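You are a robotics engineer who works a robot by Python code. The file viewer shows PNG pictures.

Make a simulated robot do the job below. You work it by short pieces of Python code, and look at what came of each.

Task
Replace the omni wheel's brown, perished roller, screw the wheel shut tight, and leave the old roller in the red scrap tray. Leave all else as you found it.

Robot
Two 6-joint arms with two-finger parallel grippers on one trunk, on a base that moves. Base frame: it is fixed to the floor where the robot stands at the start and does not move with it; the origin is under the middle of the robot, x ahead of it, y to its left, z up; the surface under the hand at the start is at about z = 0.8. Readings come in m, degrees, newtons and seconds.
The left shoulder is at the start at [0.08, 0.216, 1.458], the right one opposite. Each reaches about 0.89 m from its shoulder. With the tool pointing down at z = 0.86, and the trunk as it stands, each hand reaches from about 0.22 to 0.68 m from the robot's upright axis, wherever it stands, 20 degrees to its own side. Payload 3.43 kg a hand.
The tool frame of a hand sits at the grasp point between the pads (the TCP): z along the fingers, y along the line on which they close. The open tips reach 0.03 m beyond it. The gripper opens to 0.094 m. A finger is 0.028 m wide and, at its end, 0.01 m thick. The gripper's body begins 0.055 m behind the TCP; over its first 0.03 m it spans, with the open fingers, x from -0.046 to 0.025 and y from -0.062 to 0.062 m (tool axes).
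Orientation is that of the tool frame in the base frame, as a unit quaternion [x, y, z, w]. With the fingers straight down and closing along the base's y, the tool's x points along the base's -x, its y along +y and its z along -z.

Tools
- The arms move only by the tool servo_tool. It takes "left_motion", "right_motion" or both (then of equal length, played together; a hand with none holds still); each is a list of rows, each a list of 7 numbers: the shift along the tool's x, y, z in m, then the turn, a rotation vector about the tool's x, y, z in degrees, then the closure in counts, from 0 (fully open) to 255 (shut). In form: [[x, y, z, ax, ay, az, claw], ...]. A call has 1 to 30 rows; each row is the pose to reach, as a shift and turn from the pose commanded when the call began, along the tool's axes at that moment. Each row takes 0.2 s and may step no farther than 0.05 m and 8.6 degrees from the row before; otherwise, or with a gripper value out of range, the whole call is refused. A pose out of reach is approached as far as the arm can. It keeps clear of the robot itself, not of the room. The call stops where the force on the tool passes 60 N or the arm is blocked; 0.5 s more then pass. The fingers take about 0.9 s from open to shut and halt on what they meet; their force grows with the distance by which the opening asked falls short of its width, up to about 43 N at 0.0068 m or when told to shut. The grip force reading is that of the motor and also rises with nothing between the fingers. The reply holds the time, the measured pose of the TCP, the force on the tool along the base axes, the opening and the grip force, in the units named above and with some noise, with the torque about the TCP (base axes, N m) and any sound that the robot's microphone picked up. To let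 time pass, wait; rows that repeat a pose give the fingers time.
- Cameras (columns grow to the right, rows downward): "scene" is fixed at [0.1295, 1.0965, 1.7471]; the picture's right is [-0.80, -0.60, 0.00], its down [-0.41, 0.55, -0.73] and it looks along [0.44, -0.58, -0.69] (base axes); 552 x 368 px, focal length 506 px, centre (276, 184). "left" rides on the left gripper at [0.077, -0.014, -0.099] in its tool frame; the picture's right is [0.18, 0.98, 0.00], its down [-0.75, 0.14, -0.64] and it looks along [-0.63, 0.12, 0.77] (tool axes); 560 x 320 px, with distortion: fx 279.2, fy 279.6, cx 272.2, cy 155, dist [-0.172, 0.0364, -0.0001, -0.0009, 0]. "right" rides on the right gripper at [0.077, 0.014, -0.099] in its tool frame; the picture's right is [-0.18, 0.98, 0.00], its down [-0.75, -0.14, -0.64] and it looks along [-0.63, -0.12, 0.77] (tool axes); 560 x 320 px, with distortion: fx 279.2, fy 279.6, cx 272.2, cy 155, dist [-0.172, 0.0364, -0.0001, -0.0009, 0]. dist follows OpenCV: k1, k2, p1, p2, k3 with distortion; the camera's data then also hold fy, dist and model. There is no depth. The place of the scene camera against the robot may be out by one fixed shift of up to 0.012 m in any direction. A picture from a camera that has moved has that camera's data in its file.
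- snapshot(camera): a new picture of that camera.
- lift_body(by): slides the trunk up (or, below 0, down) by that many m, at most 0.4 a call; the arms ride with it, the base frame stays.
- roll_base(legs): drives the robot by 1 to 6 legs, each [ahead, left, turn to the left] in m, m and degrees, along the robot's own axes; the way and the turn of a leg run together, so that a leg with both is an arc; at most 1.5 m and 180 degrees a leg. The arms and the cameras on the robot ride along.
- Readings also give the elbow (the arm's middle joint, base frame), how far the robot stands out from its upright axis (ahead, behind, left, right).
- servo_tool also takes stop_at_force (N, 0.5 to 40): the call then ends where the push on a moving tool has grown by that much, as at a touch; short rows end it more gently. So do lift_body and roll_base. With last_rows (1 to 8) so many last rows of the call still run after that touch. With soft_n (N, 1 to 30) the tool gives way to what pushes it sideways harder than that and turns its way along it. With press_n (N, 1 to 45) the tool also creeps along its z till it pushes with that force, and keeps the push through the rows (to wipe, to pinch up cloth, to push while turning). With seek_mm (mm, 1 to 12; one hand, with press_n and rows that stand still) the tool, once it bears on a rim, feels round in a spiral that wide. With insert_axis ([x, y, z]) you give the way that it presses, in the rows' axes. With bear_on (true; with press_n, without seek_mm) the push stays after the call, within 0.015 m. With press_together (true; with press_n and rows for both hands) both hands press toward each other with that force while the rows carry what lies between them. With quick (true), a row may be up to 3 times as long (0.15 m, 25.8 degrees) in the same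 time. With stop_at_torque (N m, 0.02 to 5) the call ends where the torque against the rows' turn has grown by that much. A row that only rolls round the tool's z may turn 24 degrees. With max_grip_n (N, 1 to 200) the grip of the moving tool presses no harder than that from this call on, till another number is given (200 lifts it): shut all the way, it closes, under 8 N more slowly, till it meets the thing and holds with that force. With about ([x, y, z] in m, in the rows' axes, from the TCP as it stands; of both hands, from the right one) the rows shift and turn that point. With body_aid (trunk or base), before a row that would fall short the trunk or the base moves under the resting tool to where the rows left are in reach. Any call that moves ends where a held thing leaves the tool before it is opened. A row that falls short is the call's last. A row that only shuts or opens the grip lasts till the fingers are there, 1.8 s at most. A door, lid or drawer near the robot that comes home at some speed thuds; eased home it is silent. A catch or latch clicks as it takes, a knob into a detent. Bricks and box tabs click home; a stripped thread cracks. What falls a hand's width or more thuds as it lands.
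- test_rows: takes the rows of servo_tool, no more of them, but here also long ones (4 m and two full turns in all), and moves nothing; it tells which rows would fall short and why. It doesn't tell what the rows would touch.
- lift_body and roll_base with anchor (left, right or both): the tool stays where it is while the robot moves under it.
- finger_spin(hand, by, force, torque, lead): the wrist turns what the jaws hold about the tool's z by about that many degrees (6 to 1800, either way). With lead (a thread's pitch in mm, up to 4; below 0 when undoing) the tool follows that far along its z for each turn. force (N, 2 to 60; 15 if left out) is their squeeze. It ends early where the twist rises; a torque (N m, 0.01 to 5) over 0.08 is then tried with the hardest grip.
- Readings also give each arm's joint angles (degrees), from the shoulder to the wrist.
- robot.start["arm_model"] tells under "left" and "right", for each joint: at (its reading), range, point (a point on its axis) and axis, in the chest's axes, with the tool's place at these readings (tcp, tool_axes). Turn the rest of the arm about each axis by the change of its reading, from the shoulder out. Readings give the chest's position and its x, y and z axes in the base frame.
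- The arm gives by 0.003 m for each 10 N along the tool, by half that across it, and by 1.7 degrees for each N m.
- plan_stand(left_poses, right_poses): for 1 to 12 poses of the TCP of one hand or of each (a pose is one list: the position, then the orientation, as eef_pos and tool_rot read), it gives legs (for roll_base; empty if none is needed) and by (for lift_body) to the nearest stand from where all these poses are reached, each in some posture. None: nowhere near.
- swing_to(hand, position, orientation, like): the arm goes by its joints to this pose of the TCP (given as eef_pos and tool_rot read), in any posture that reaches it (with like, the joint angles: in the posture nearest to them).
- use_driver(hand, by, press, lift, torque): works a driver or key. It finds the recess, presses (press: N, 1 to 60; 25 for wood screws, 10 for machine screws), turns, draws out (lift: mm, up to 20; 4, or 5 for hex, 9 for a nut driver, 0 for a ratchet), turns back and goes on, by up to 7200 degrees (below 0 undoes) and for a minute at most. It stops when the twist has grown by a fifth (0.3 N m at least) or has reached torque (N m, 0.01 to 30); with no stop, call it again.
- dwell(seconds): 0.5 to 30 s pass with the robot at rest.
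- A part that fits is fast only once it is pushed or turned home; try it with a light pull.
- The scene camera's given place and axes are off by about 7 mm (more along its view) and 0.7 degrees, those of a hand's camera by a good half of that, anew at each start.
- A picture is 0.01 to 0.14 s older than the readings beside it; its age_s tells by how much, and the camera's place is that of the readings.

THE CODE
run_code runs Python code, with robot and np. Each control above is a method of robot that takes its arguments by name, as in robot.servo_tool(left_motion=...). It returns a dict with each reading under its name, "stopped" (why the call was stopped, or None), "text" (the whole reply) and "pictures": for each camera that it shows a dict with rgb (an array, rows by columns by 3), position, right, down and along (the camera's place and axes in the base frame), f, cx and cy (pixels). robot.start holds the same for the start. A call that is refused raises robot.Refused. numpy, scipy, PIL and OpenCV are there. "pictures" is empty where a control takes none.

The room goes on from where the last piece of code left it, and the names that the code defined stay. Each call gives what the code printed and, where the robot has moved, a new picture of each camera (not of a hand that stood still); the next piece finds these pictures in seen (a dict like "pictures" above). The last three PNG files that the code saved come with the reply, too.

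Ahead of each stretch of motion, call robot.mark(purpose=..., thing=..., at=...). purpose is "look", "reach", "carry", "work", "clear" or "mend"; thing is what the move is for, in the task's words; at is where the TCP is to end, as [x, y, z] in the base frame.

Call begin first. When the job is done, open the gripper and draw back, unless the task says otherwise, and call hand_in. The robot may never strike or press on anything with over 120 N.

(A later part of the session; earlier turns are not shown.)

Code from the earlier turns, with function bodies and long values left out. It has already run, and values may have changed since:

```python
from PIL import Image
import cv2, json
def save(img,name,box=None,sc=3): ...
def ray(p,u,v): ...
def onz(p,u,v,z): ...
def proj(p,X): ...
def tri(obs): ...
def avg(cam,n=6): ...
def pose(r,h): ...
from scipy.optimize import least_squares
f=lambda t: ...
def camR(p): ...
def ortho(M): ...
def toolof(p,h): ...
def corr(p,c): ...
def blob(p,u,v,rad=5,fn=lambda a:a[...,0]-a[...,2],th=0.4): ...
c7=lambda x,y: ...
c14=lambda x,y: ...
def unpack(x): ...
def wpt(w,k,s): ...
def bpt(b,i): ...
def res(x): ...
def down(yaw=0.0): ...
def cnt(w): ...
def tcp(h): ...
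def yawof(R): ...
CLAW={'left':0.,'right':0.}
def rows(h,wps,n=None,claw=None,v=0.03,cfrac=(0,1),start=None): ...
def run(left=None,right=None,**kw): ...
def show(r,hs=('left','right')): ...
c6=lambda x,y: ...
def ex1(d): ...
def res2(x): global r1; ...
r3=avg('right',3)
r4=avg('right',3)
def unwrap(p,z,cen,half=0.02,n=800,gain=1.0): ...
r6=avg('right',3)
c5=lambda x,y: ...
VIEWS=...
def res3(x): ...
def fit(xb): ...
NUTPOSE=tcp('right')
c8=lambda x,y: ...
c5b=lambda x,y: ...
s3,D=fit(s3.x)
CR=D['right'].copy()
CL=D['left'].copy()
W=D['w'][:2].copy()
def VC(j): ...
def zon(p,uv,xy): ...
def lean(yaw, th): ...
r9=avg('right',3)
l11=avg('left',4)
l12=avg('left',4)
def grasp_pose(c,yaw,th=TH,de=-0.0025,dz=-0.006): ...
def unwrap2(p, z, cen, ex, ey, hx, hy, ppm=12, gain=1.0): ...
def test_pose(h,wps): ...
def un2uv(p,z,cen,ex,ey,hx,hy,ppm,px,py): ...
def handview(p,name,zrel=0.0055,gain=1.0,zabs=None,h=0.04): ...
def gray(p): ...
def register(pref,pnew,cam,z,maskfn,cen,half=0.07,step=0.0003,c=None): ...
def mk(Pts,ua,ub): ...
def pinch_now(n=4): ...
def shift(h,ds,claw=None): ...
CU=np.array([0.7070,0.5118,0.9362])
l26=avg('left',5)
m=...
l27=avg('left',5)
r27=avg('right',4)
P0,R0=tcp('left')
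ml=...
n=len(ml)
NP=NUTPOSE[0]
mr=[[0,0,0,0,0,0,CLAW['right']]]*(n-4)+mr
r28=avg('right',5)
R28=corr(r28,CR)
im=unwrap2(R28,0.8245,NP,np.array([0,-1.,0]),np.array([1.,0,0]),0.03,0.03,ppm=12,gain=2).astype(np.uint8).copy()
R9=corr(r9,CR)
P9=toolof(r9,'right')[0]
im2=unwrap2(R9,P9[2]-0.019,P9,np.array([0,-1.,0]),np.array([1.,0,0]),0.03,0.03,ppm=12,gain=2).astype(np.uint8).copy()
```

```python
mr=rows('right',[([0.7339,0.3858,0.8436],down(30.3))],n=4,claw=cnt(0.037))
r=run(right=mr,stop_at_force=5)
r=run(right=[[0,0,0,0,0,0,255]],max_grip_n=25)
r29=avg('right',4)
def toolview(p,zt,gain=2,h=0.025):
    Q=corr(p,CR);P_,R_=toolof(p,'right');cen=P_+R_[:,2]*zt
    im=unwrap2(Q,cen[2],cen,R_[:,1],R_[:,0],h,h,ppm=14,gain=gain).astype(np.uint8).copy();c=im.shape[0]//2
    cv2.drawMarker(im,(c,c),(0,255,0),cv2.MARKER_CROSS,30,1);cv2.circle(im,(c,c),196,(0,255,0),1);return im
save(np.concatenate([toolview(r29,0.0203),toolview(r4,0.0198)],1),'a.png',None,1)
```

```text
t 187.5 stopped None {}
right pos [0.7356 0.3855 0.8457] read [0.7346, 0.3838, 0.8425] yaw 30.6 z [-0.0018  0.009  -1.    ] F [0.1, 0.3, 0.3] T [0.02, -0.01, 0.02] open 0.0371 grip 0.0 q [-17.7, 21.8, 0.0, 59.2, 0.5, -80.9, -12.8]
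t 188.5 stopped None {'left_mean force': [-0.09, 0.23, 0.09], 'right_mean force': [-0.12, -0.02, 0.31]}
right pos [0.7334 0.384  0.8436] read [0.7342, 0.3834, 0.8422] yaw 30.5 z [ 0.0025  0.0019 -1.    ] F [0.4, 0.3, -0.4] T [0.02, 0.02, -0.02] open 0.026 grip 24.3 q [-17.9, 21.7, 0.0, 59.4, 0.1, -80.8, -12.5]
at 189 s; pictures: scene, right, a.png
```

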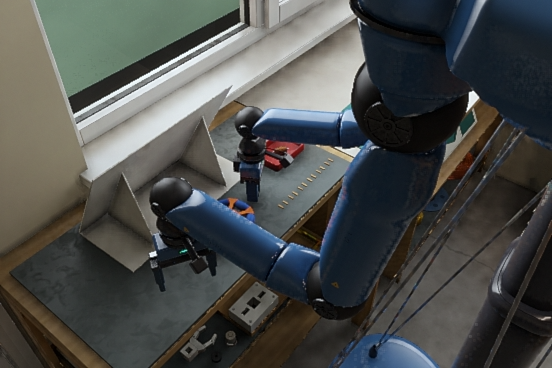

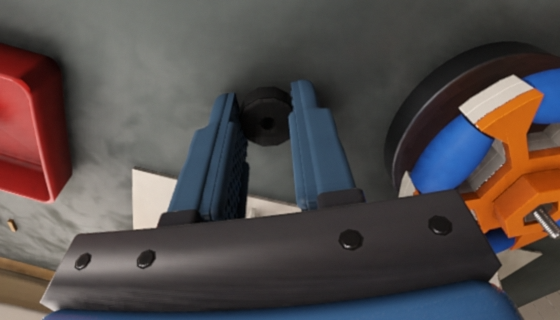

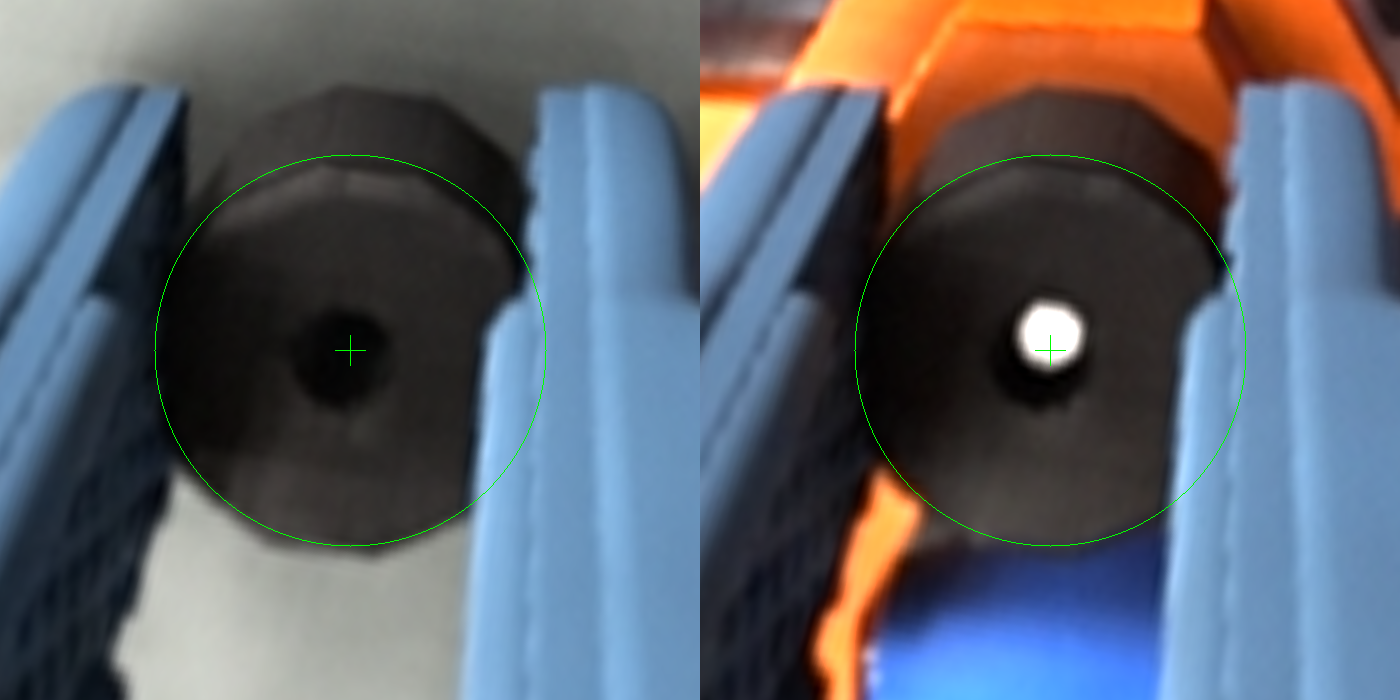

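```python
P0,R0=tcp('right')
wps=[(P0+[0,0,0.02],down(34)),([0.731,0.395,0.905],down(62)),([0.718,0.455,0.94],down(120)),([W[0],W[1]-0.003,0.938],down(170)),([W[0],W[1],0.9245],down(178))]
mr=rows('right',wps,v=0.045)
print(len(mr),robot.test_rows(right_motion=mr)['text'])
robot.mark(purpose="carry",thing="omni wheel's thumb nut",at=[float(W[0]),float(W[1]),0.911])
r=run(right=mr)
r30=avg('right',5)
save(r30['rgb'],'a.png',(140,0,400,190),5)
Q=corr(r30,CR)
for k in[(3,-1),(1,-1),(1,1),(2,-1),(5,1),(5,-1),(4,1),(4,-1)]:print(k,(proj(Q,wpt(D['w'],*k))-[139.5,-.5])*5)
```

```text
23 every row is in reach
t 193.6 stopped None {}
right pos [0.7094 0.5118 0.9241] read [0.7079, 0.5108, 0.9242] yaw 177.8 z [-0.0007  0.0032 -1.    ] F [-0.1, 0.8, -0.3] T [0.0, -0.01, 0.03] open 0.026 grip 24.3 q [-32.6, 25.4, 0.0, 68.3, 0.2, -93.7, -144.9]
(3, -1) [[654.6927 807.8382]]
(1, -1) [[177.9836 188.1412]]
(1, 1) [[152.7848 393.5283]]
(2, -1) [[264.9395 638.4352]]
(5, 1) [[989.7756   0.0701]]
(5, -1) [[1124.3236  187.028 ]]
(4, 1) [[1134.4506  475.0382]]
(4, -1) [[1042.4138  637.4711]]
at 194 s; pictures: scene, right, a.png
```

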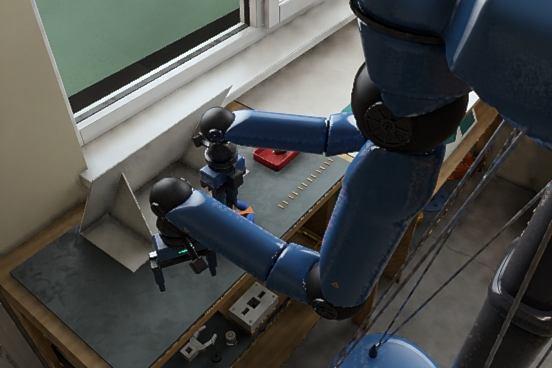

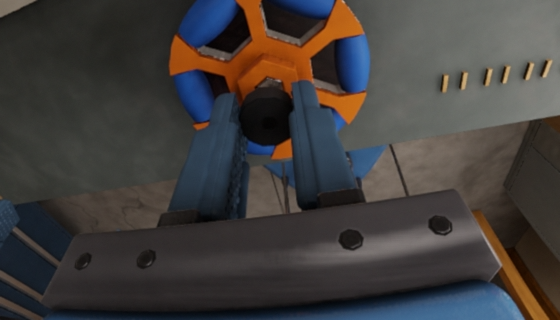

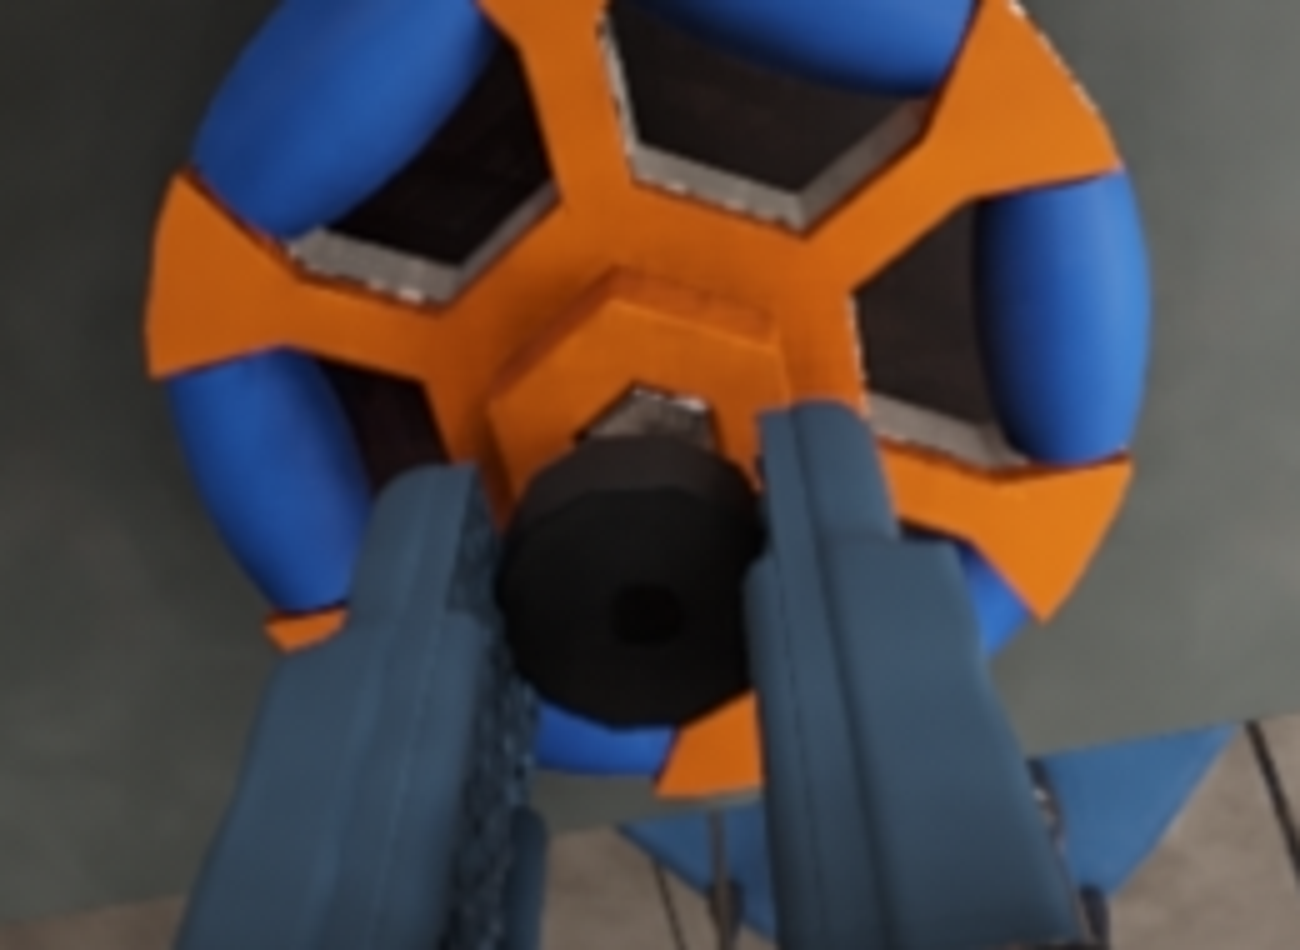

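```python
def locate(p,Wobs,h='right'):
    Q0=corr(p,CR if h=='right' else CL)
    def f(e):
        Q=corr(Q0,e)
        return np.r_[np.concatenate([(proj(Q,wpt(D['w'],*k))[0]-uv)/0.6 for k,uv in Wobs.items()]),e[:3]/0.0012,e[3:]/0.003]
    s=least_squares(f,np.zeros(6),x_scale=0.001);Q=corr(Q0,s.x)
    P_,R_=toolof(p,h);Rc0=camR(Q0);Rc=camR(Q)
    P2=Q['position']+Rc@Rc0.T@(P_-Q0['position']);R2=Rc@Rc0.T@R_
    return Q,P2,R2,np.sqrt(np.mean(s.fun**2))
obs={(3,-1):c5(655,797),(1,-1):c5(178,173),(1,1):c5(150,382),(2,-1):c5(263,627),(5,-1):c5(1124,170),(4,1):c5(1135,460),(4,-1):c5(1045,625)}
Q,P2,R2,e=locate(r30,obs);print(P2,R2[:,2],e,'W',W)
for zt in(0.019,0.0195,0.020):print(zt,onz(Q,*c5(648,613),P2[2]-zt)-np.r_[W,0])
for j in(4,5,6,7):
    Q_,P_,R_,e=locate(VIEWS[j]['p'],VIEWS[j]['W']);print(j,P_+R_[:,2]*0.025-np.r_[W,0],R_[:,2],e)
print('now',P2+R2[:,2]*0.025-np.r_[W,0])
save(np.concatenate([toolview(r30,0.0195,3),toolview(r6,0.0195,3)],1),'a.png',None,1)
```

```text
[0.7079 0.5122 0.9246] [-0.002   0.0028 -1.    ] 0.4172080925253753 W [0.7072 0.5116]
0.019 [ 0.0013 -0.0001  0.9056]
0.0195 [0.0009 0.     0.9051]
0.02 [0.0006 0.0001 0.9046]
4 [0.0001 0.0003 0.8805] [-0.0035 -0.0016 -1.    ] 0.38879415699492775
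5 [0.     0.0003 0.8808] [-0.0017  0.0026 -1.    ] 1.0349937777325948
6 [0.0005 0.0005 0.8824] [ 0.0139  0.0123 -0.9998] 0.7753253124089305
7 [-0.0013 -0.0003  0.8905] [-0.0014  0.0116 -0.9999] 0.4172861516709264
now [0.0007 0.0006 0.8996]
at 194 s; pictures: a.png
```

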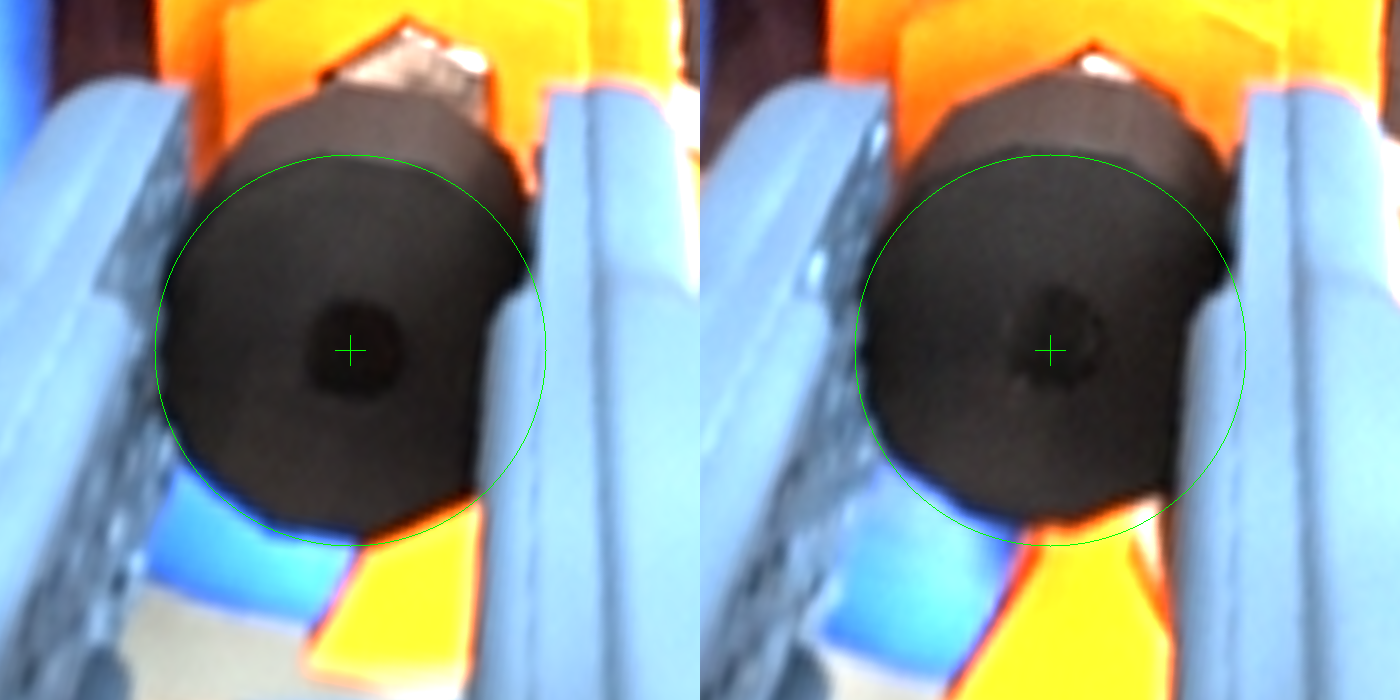

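```python
d=np.array([-0.0007,-0.0002,0])
r=run(right=shift('right',[d+[0,0,-z] for z in(0.001,0.003,0.0045,0.006,0.0075,0.009,0.0105,0.012,0.013,0.014,0.015,0.016,0.017)]),stop_at_force=3.5)
r31=avg('right',5)
save(r31['rgb'],'a.png',(140,0,400,190),5)
save(toolview(r31,0.0195,3),'b.png',None,1)
```

```text
t 196.5 stopped stopped in row 12 (right hand): the force on the tool changed by as much as was asked; the commanded pose now lies on the row's line, as far along as the tool got {}
right pos [0.7074 0.5105 0.9103] read [0.7083, 0.511, 0.9099] yaw 178.1 z [-0.0016  0.0014 -1.    ] F [-1.0, -0.7, 0.2] T [-0.05, 0.03, 0.03] open 0.026 grip 24.3 q [-32.6, 25.6, 0.0, 65.4, 0.2, -91.1, -145.4]
at 196 s; pictures: scene, right, a.png, b.png
```

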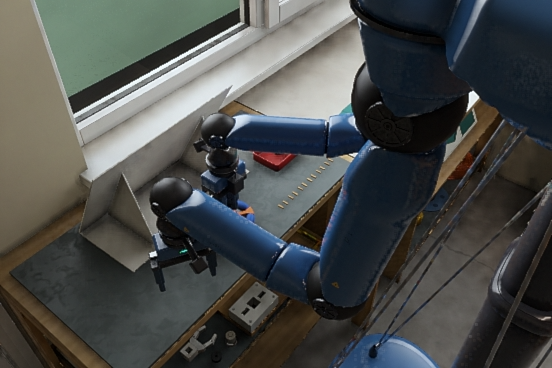

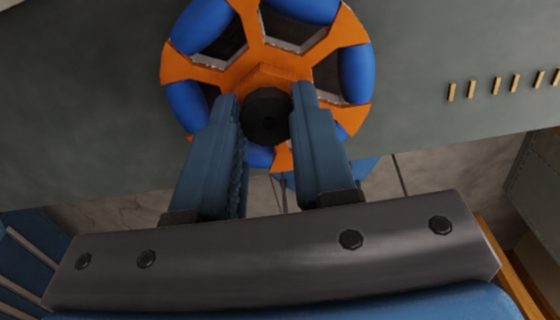

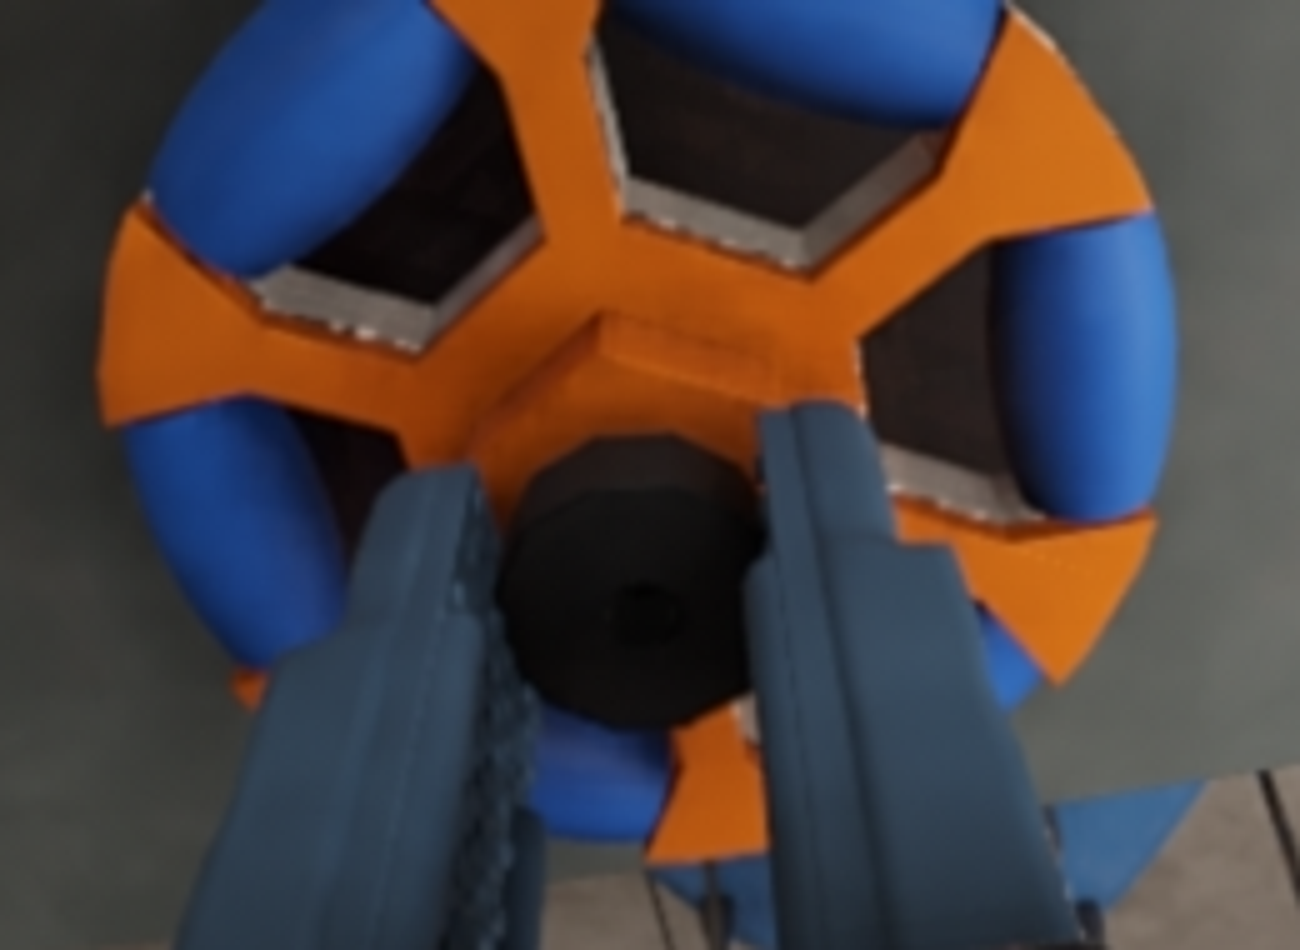

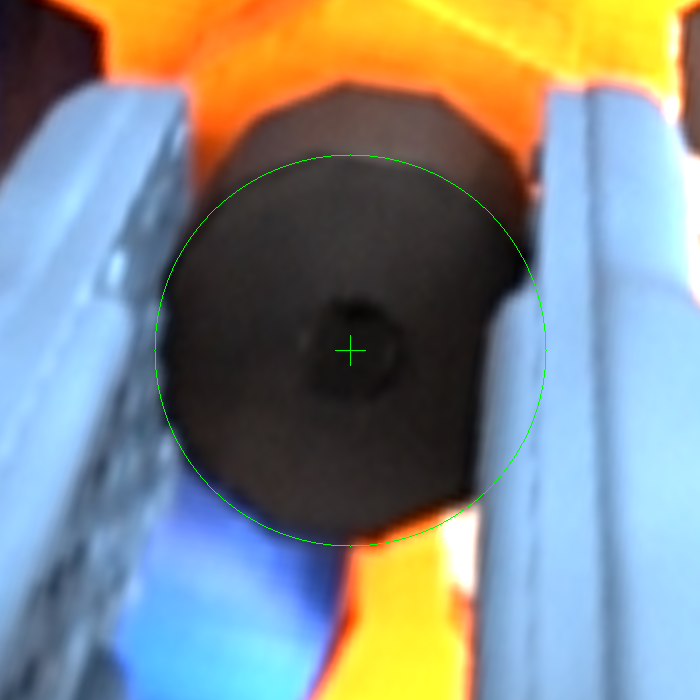

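```python
robot.mark(purpose="work",thing="omni wheel's thumb nut",at=[float(W[0]),float(W[1]),0.9055])
ang=[0,0,6,18]+list(range(36,289,18))+[296,300]
try:
    r=run(right=[[0,0,0,0,0,a,255] for a in ang],press_n=4,stop_at_torque=0.3)
    print(r['text'])
except robot.Refused as e: print('refused',e)
r32=avg('right',4)
save(r32['rgb'],'a.png',(140,0,400,190),5)
```

```text
t 201.1 stopped None {}
right pos [0.7086 0.5122 0.9083] read [0.7078, 0.5112, 0.9091] yaw -122.2 z [ 0.0007  0.0023 -1.    ] F [-1.3, -0.7, 4.2] T [0.05, 0.02, 0.04] open 0.026 grip 24.6 q [-32.7, 25.5, 0.0, 65.3, 0.0, -90.7, 155.1]
time: 201.1
left_eef_pos: [0.6402, 0.7093, 0.9203]
left_tool_rot: [0.272, 0.962, 0.001, 0.002]
left_force: [-0.1, -1.2, 0.1]
left_torque: [-0.02, 0.03, 0.0]
left_opening: 0.0939
left_grip_force: 0.0
left_joint angles: [6.6, 1.1, 0.0, 100.9, 0.0, -101.7, -38.3]
left_elbow: [0.3247, 0.6717, 1.0982]
right_eef_pos: [0.7078, 0.5112, 0.9091]
right_tool_rot: [0.875, 0.483, 0.001, 0.0]
right_force: [-1.3, -0.7, 4.2]
right_torque: [0.05, 0.02, 0.04]
right_opening: 0.026
right_grip_force: 24.6
right_joint angles: [-32.7, 25.5, 0.0, 65.3, 0.0, -90.7, 155.1]
right_elbow: [0.4393, 0.3398, 1.1483]
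right joints allow a turn about the tool's z of: [10.0, -320.0]
trunk travel left (down, up): [-0.789, 0.051]
robot x, y, heading: [0.1995, 0.4515, 0.1]
stands out: [0.586, 0.392, 0.372, 0.372]
chest position: [0.2003, 0.4507, 1.4588]
chest axes: [[1.0, 0.0024, 0.0001], [-0.0024, 1.0, 0.0001], [-0.0001, -0.0001, 1.0]]
at 201 s; pictures: scene, right, a.png
```

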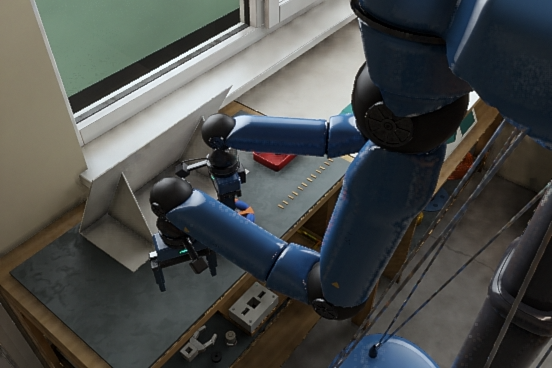

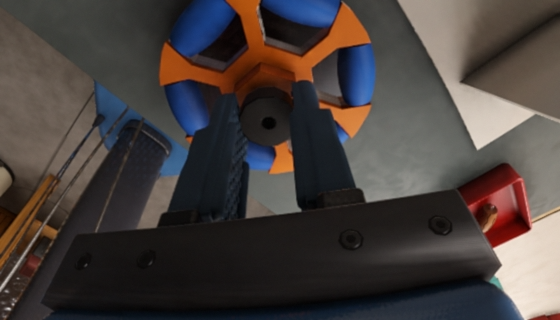

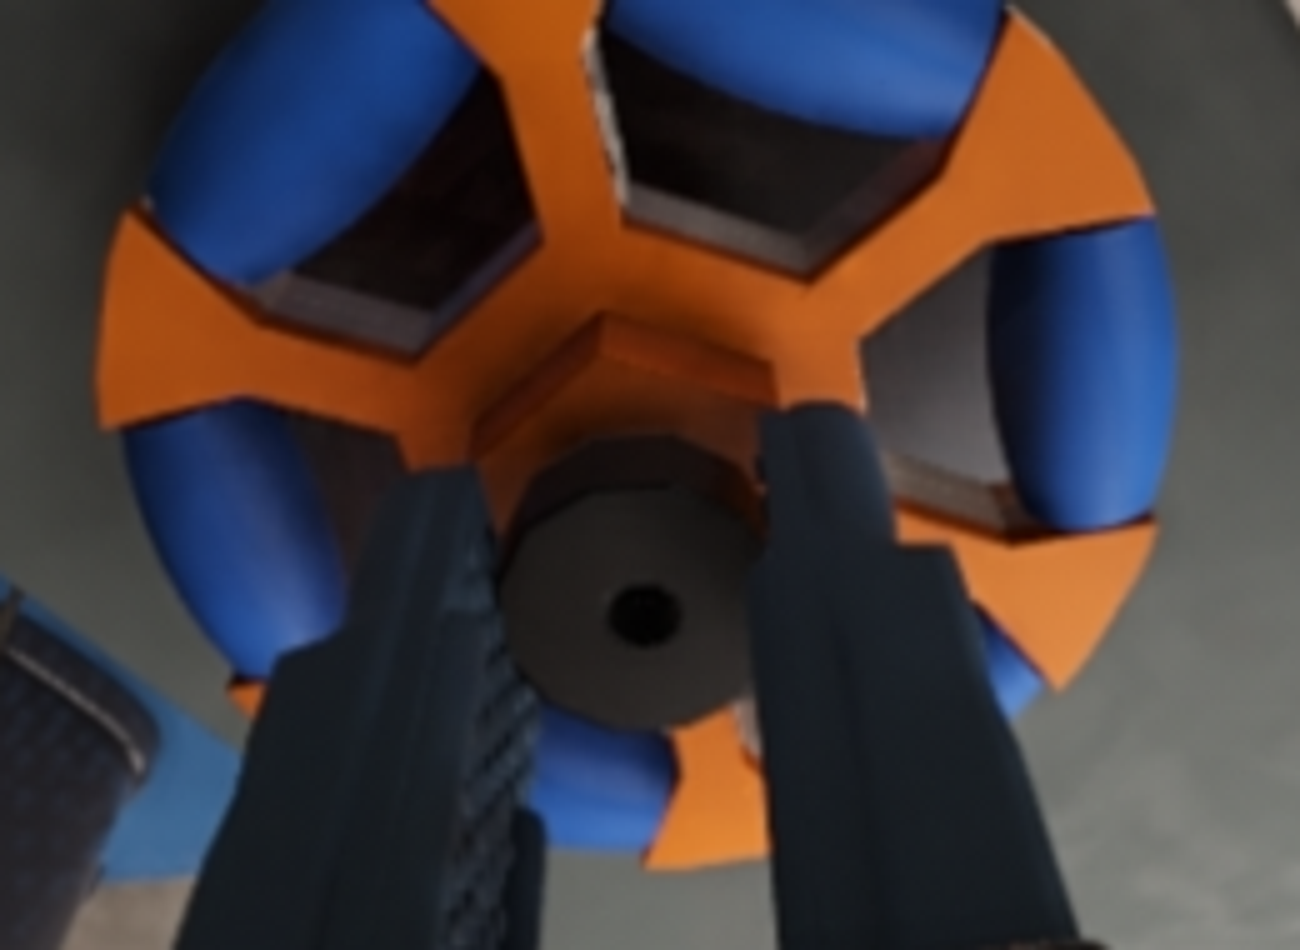

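```python
def back(total,dz=0.0):
    c=int(cnt(0.036))
    a=[8]+list(np.arange(30,total-10,23))+[total-6,total]
    return run(right=[[0,0,dz,0,0,0,c]]+[[0,0,dz,0,0,-float(x),c] for x in a]+[[0,0,dz,0,0,-float(total),255]],max_grip_n=25)
def fwd(total,step=18,tq=0.18):
    a=[5]+list(np.arange(5+step*0.7,total-6,step))+[total-3,total]
    return run(right=[[0,0,float(x)/360*0.001,0,0,float(x),255] for x in a],stop_at_torque=tq)
turned=300
r=back(300,-0.0012)
r=fwd(300);turned+=300
r33=avg('right',3)
if r['stopped'] is None:
    r=back(300);r=fwd(300);turned+=300
r34=avg('right',3)
save(r33['rgb'],'a.png',(140,0,400,190),4);save(r34['rgb'],'b.png',(140,0,400,190),4)
```

```text
t 205.4 stopped None {}
right pos [0.7089 0.5109 0.9089] read [0.708, 0.5099, 0.9091] yaw 178.2 z [ 0.0005  0.0072 -1.    ] F [-0.6, 0.6, 1.1] T [0.02, 0.01, 0.0] open 0.0278 grip 24.4 q [-32.6, 25.5, 0.0, 65.3, 0.3, -90.7, -145.4]
t 209.6 stopped None {}
right pos [0.7092 0.5117 0.9091] read [0.707, 0.5108, 0.9071] yaw -122.1 z [ 0.0026  0.0012 -1.    ] F [-0.9, -0.4, 0.7] T [0.01, 0.02, 0.0] open 0.0277 grip 24.6 q [-32.7, 25.6, 0.0, 65.0, 0.0, -90.5, 155.0]
t 214.7 stopped None {}
right pos [0.7085 0.5102 0.9085] read [0.7068, 0.5105, 0.9072] yaw 177.9 z [ 0.0013  0.0012 -1.    ] F [-0.9, 0.8, 0.4] T [0.03, -0.01, -0.02] open 0.0279 grip 24.5 q [-32.7, 25.6, 0.0, 65.0, 0.1, -90.6, -145.1]
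t 218.8 stopped None {}
right pos [0.7084 0.5116 0.9072] read [0.7071, 0.5104, 0.908] yaw -122.0 z [ 0.0028  0.006  -1.    ] F [-0.2, -0.1, 0.7] T [0.01, 0.01, 0.03] open 0.0274 grip 24.7 q [-32.6, 25.3, 0.0, 65.3, 0.2, -90.3, 154.8]
at 219 s; pictures: scene, a.png, b.png
```

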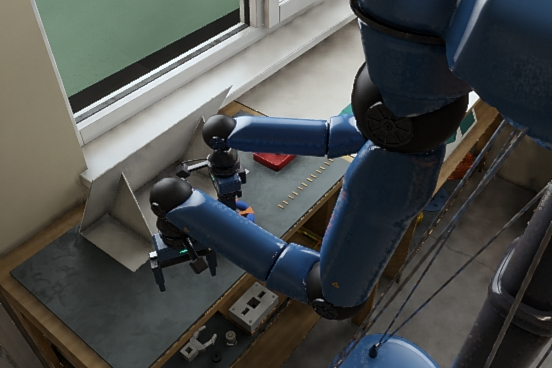

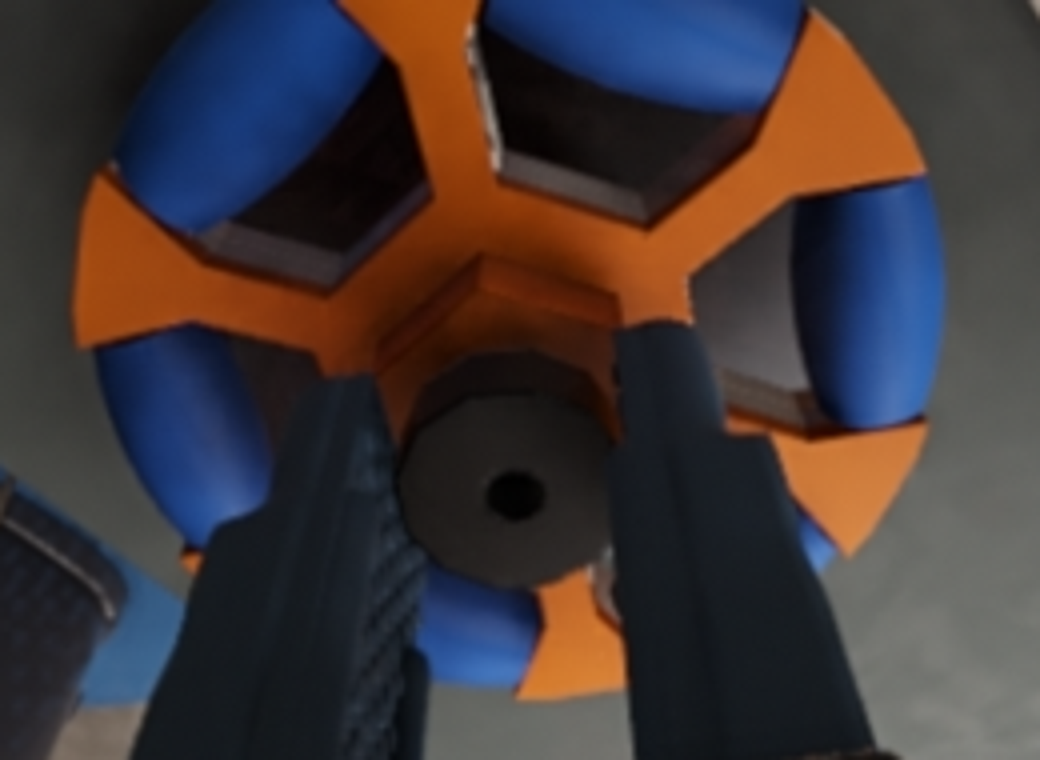

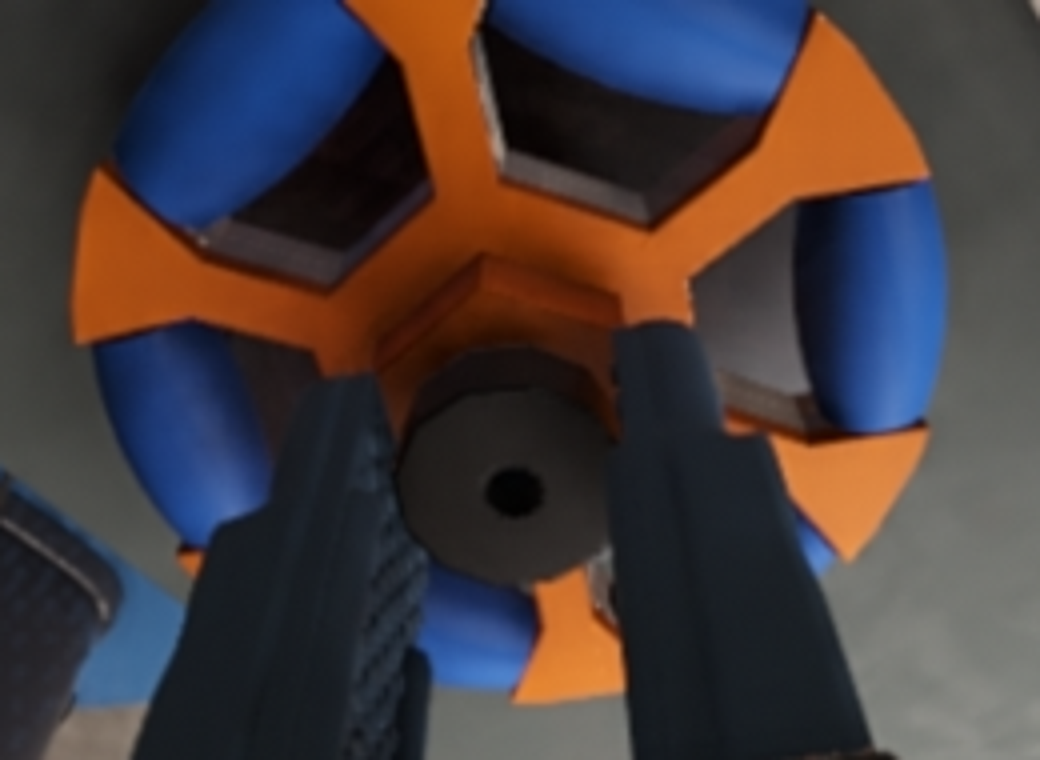

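```python
for i in range(2):
    r=back(300);q0=r['right_joint angles'][6]
    r=fwd(300,step=18 if i==0 else 12);turned+=r['right_joint angles'][6]-q0
    print('turned',turned)
    if r['stopped'] is not None:break
r35=avg('right',4)
save(r35['rgb'],'a.png',(140,0,400,190),5);save(toolview(r35,0.0195,2.5),'b.png',None,1)
```

```text
t 223.5 stopped None {}
right pos [0.7075 0.5098 0.9082] read [0.7084, 0.511, 0.9075] yaw 177.9 z [ 0.0005 -0.0007 -1.    ] F [0.0, 0.4, 0.9] T [-0.09, 0.02, -0.01] open 0.0263 grip 23.8 q [-32.6, 25.7, 0.0, 64.8, 0.1, -90.5, -145.1]
t 227.7 stopped None {}
right pos [0.7088 0.5125 0.9069] read [0.7076, 0.5114, 0.9072] yaw -122.3 z [ 0.0009  0.001  -1.    ] F [0.2, -2.2, 3.3] T [0.05, 0.06, 0.03] open 0.0262 grip 23.0 q [-32.7, 25.7, 0.0, 64.6, 0.0, -90.2, 155.1]
turned 1200.2
t 232.8 stopped None {}
right pos [0.7086 0.5111 0.9077] read [0.7072, 0.5114, 0.9053] yaw 178.1 z [ 0.0004  0.0056 -1.    ] F [-0.5, -0.4, -0.7] T [-0.01, 0.01, -0.06] open 0.0278 grip 24.9 q [-32.6, 25.5, 0.0, 64.8, 0.2, -90.2, -145.3]
t 238.8 stopped stopped in row 26 (right hand): the torque grew by the amount asked; the commanded pose is now the measured one {}
right pos [0.7078 0.5121 0.9066] read [0.7078, 0.5107, 0.9054] yaw -100.8 z [ 0.      0.0044 -1.    ] F [-1.3, -0.2, 0.9] T [-0.04, 0.04, -0.03] open 0.0278 grip 25.8 q [-32.7, 25.6, 0.0, 64.6, 0.1, -90.0, 133.7]
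turned 1479.2
at 239 s; pictures: scene, right, a.png, b.png
```

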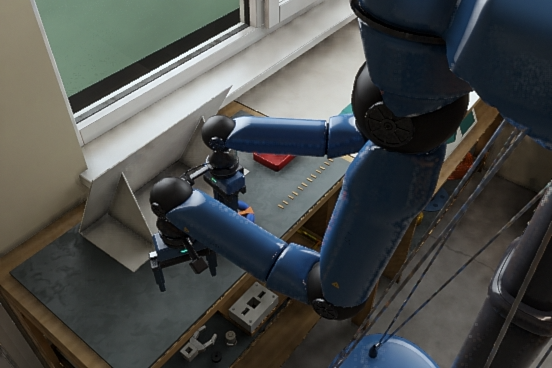

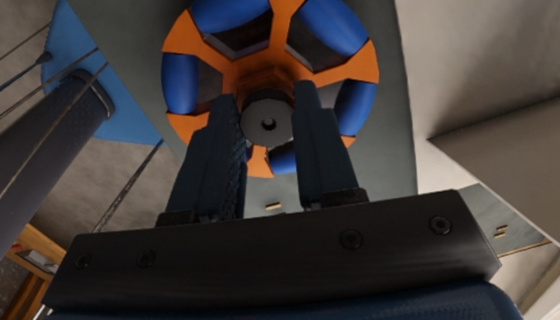

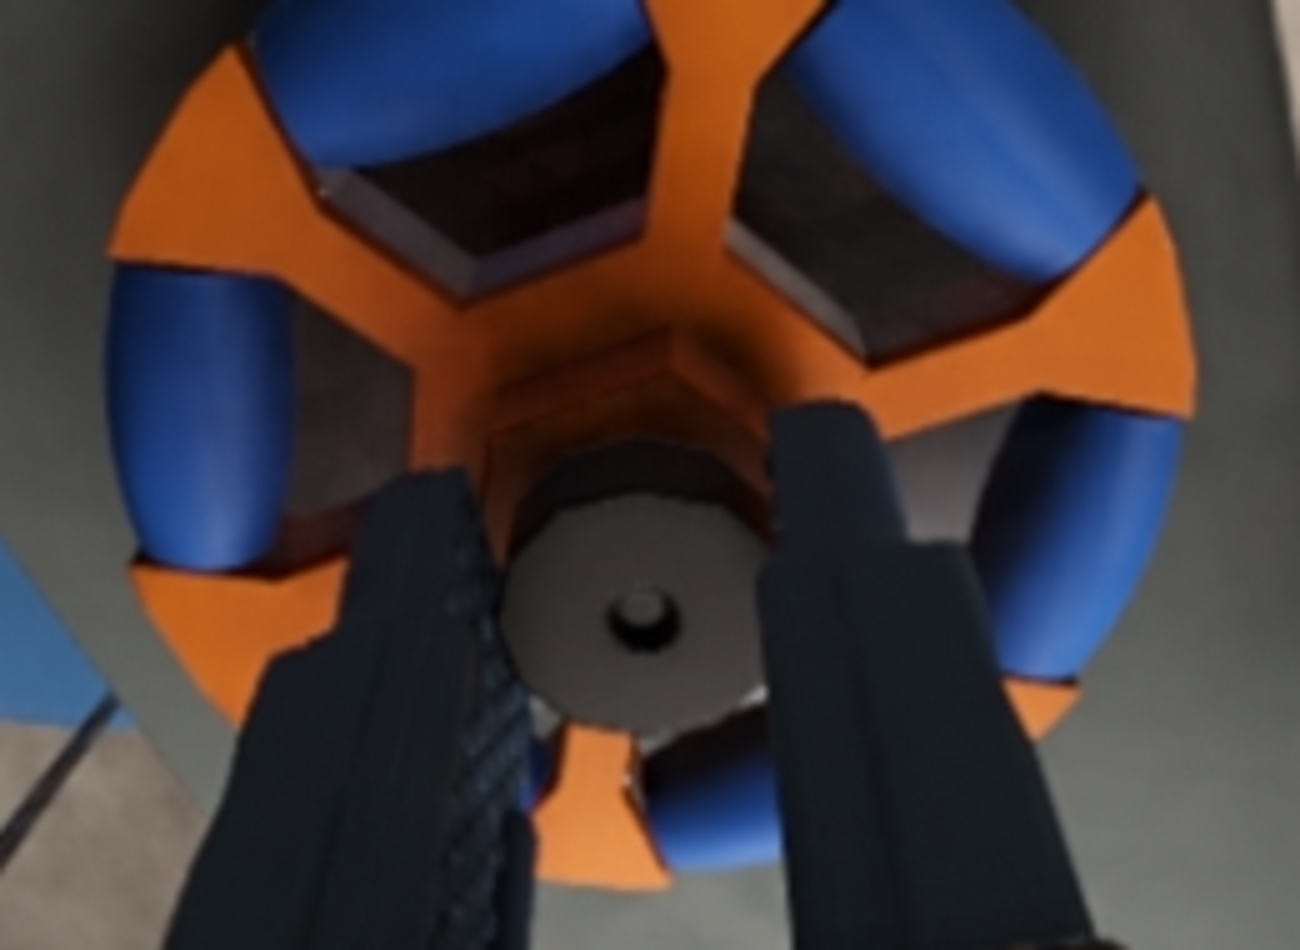

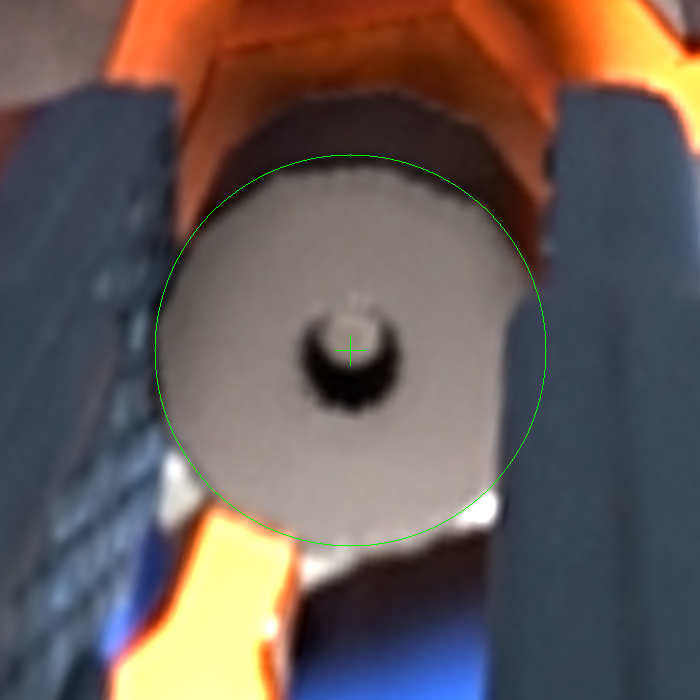

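```python
r=run(right=[[0,0,0,0,0,0,255]]*2+[[0,0,0,0,0,a,255] for a in np.arange(2,33,2.0).tolist()],max_grip_n=200,stop_at_torque=0.45)
print(r['text'])
r36=avg('right',5)
ims=[]
for p in(r3,r35,r36):
    im=unwrap(corr(p,CR),0.8859,W,half=0.025,n=520,gain=2.5).astype(np.uint8).copy();ims.append(im)
save(np.concatenate(ims,1),'a.png',None,1)
ims=[]
for p in(r3,r35,r36):
    im=unwrap(corr(p,CR),0.859,W,half=0.07,n=520,gain=1.2).astype(np.uint8).copy()
    for k in range(6):
        for s_ in(-1,1):
            X=wpt(D['w'],k,s_);cv2.circle(im,(int(260-(X[1]-W[1])/0.07*260),int(260-(X[0]-W[0])/0.07*260)),3,(0,255,0),1)
    ims.append(im)
save(np.concatenate(ims,1),'b.png',None,1)
```

```text
t 242.8 stopped stopped in row 16 (right hand): the torque grew by the amount asked; the commanded pose is now the measured one {}
right pos [0.7085 0.5109 0.9066] read [0.7079, 0.5104, 0.9053] yaw -126.0 z [ 0.0028  0.0026 -1.    ] F [0.2, -0.1, 0.6] T [0.01, 0.05, -0.15] open 0.0259 grip 34.9 q [-32.7, 25.5, 0.0, 64.7, 0.1, -90.0, 158.8]
time: 242.8
left_eef_pos: [0.6404, 0.7094, 0.9201]
left_tool_rot: [0.272, 0.962, 0.0, 0.001]
left_force: [0.1, 1.1, -0.4]
left_torque: [0.0, -0.03, 0.0]
left_opening: 0.0939
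left_grip_force: 0.0
left_joint angles: [6.6, 1.1, 0.0, 100.9, 0.0, -101.7, -38.3]
left_elbow: [0.3247, 0.6717, 1.0982]
right_eef_pos: [0.7079, 0.5104, 0.9053]
right_tool_rot: [0.891, 0.454, 0.001, -0.001]
right_force: [0.2, -0.1, 0.6]
right_torque: [0.01, 0.05, -0.15]
right_opening: 0.0259
right_grip_force: 34.9
right_joint angles: [-32.7, 25.5, 0.0, 64.7, 0.1, -90.0, 158.8]
right_elbow: [0.439, 0.3365, 1.1442]
right joints allow a turn about the tool's z of: [10.0, -330.0]
trunk travel left (down, up): [-0.789, 0.051]
robot x, y, heading: [0.1995, 0.4515, 0.1]
stands out: [0.59, 0.392, 0.372, 0.372]
chest position: [0.2005, 0.451, 1.4588]
chest axes: [[1.0, 0.0023, -0.0001], [-0.0023, 1.0, -0.0001], [0.0001, 0.0001, 1.0]]
stopped in row 16 (right hand): the torque grew by the amount asked; the commanded pose is now the measured one
at 243 s; pictures: scene, right, a.png, b.png
```

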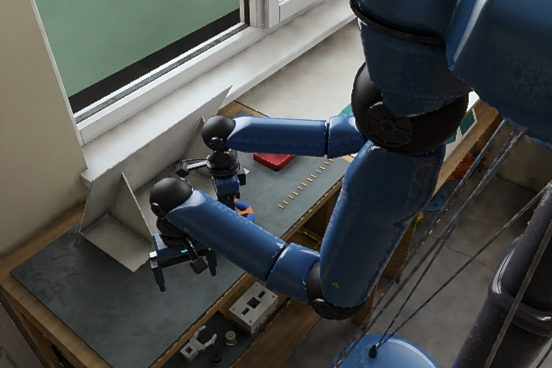

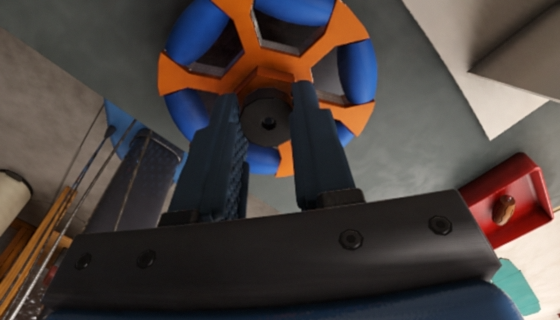

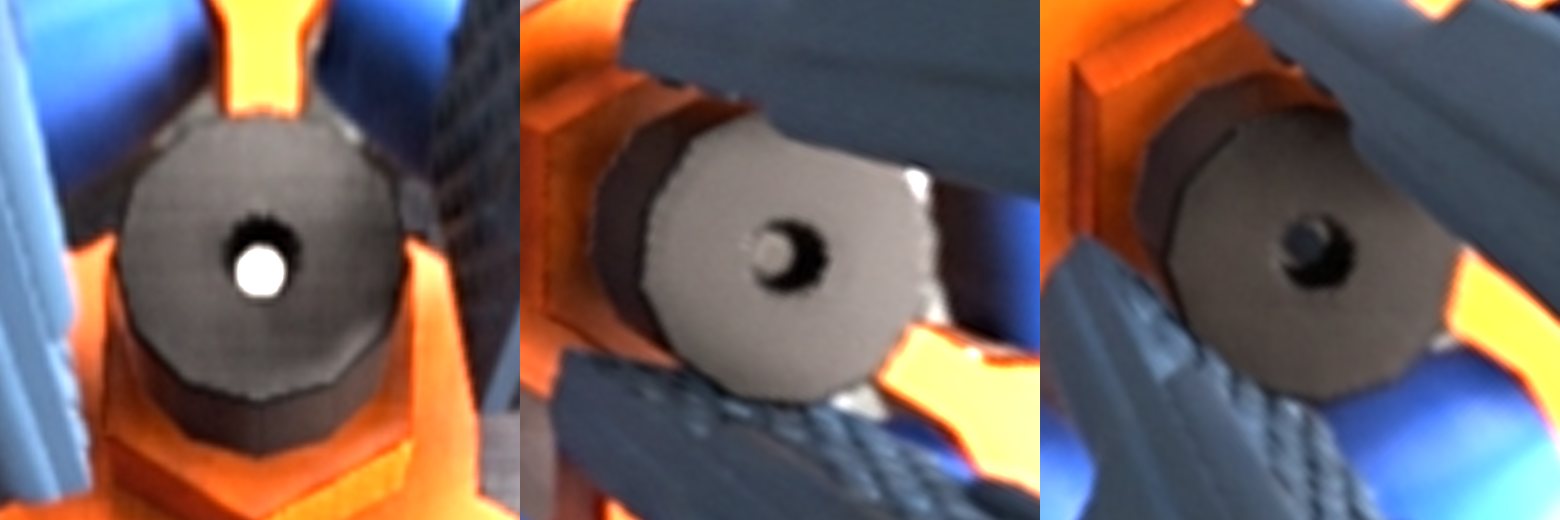

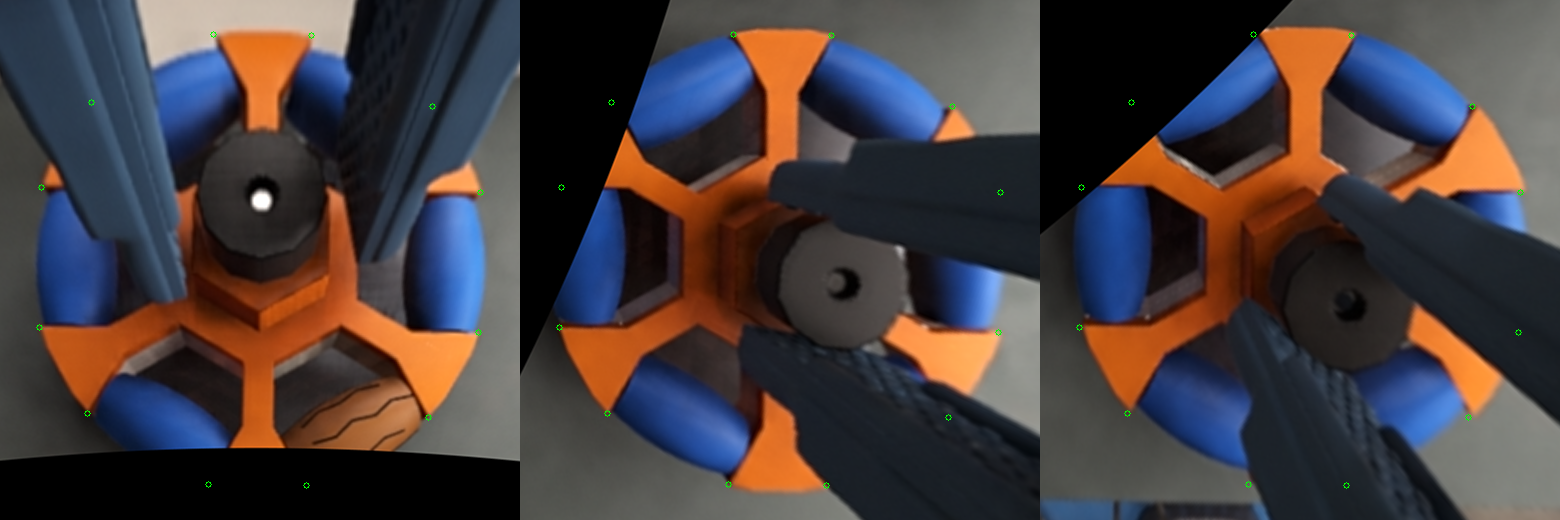

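```python
r=run(right=[[0,0,0,0,0,0,255]]+[[0,0,0,0,0,a,255] for a in(1.5,3,4.5,6,7.5,9,10,10,10)],stop_at_torque=0.85)
r37=avg('right',5)
ims=[]
for p in(r36,r37):
    im=unwrap(corr(p,CR),0.8859,W,half=0.025,n=700,gain=3).astype(np.uint8).copy();ims.append(im)
save(np.concatenate(ims,1),'a.png',None,1)
im=unwrap(corr(r37,CR),0.859,W,half=0.07,n=800,gain=1.2).astype(np.uint8).copy()
for k in range(6):
    for s_ in(-1,1):
        X=wpt(D['w'],k,s_);cv2.circle(im,(int(400-(X[1]-W[1])/0.07*400),int(400-(X[0]-W[0])/0.07*400)),3,(0,255,0),1)
save(im,'b.png',None,1)
```

```text
t 246.2 stopped None {'left_mean force': [0.06, 0.05, -0.02], 'right_mean force': [-0.16, -0.38, 0.89]}
right pos [0.7081 0.5113 0.9054] read [0.7079, 0.5103, 0.9052] yaw -134.4 z [ 0.0046  0.004  -1.    ] F [-0.1, -1.7, 2.5] T [0.02, 0.06, 0.57] open 0.027 grip 39.0 q [-32.7, 25.6, 0.0, 64.6, 0.0, -89.9, 167.3]
at 246 s; pictures: scene, right, a.png, b.png
```

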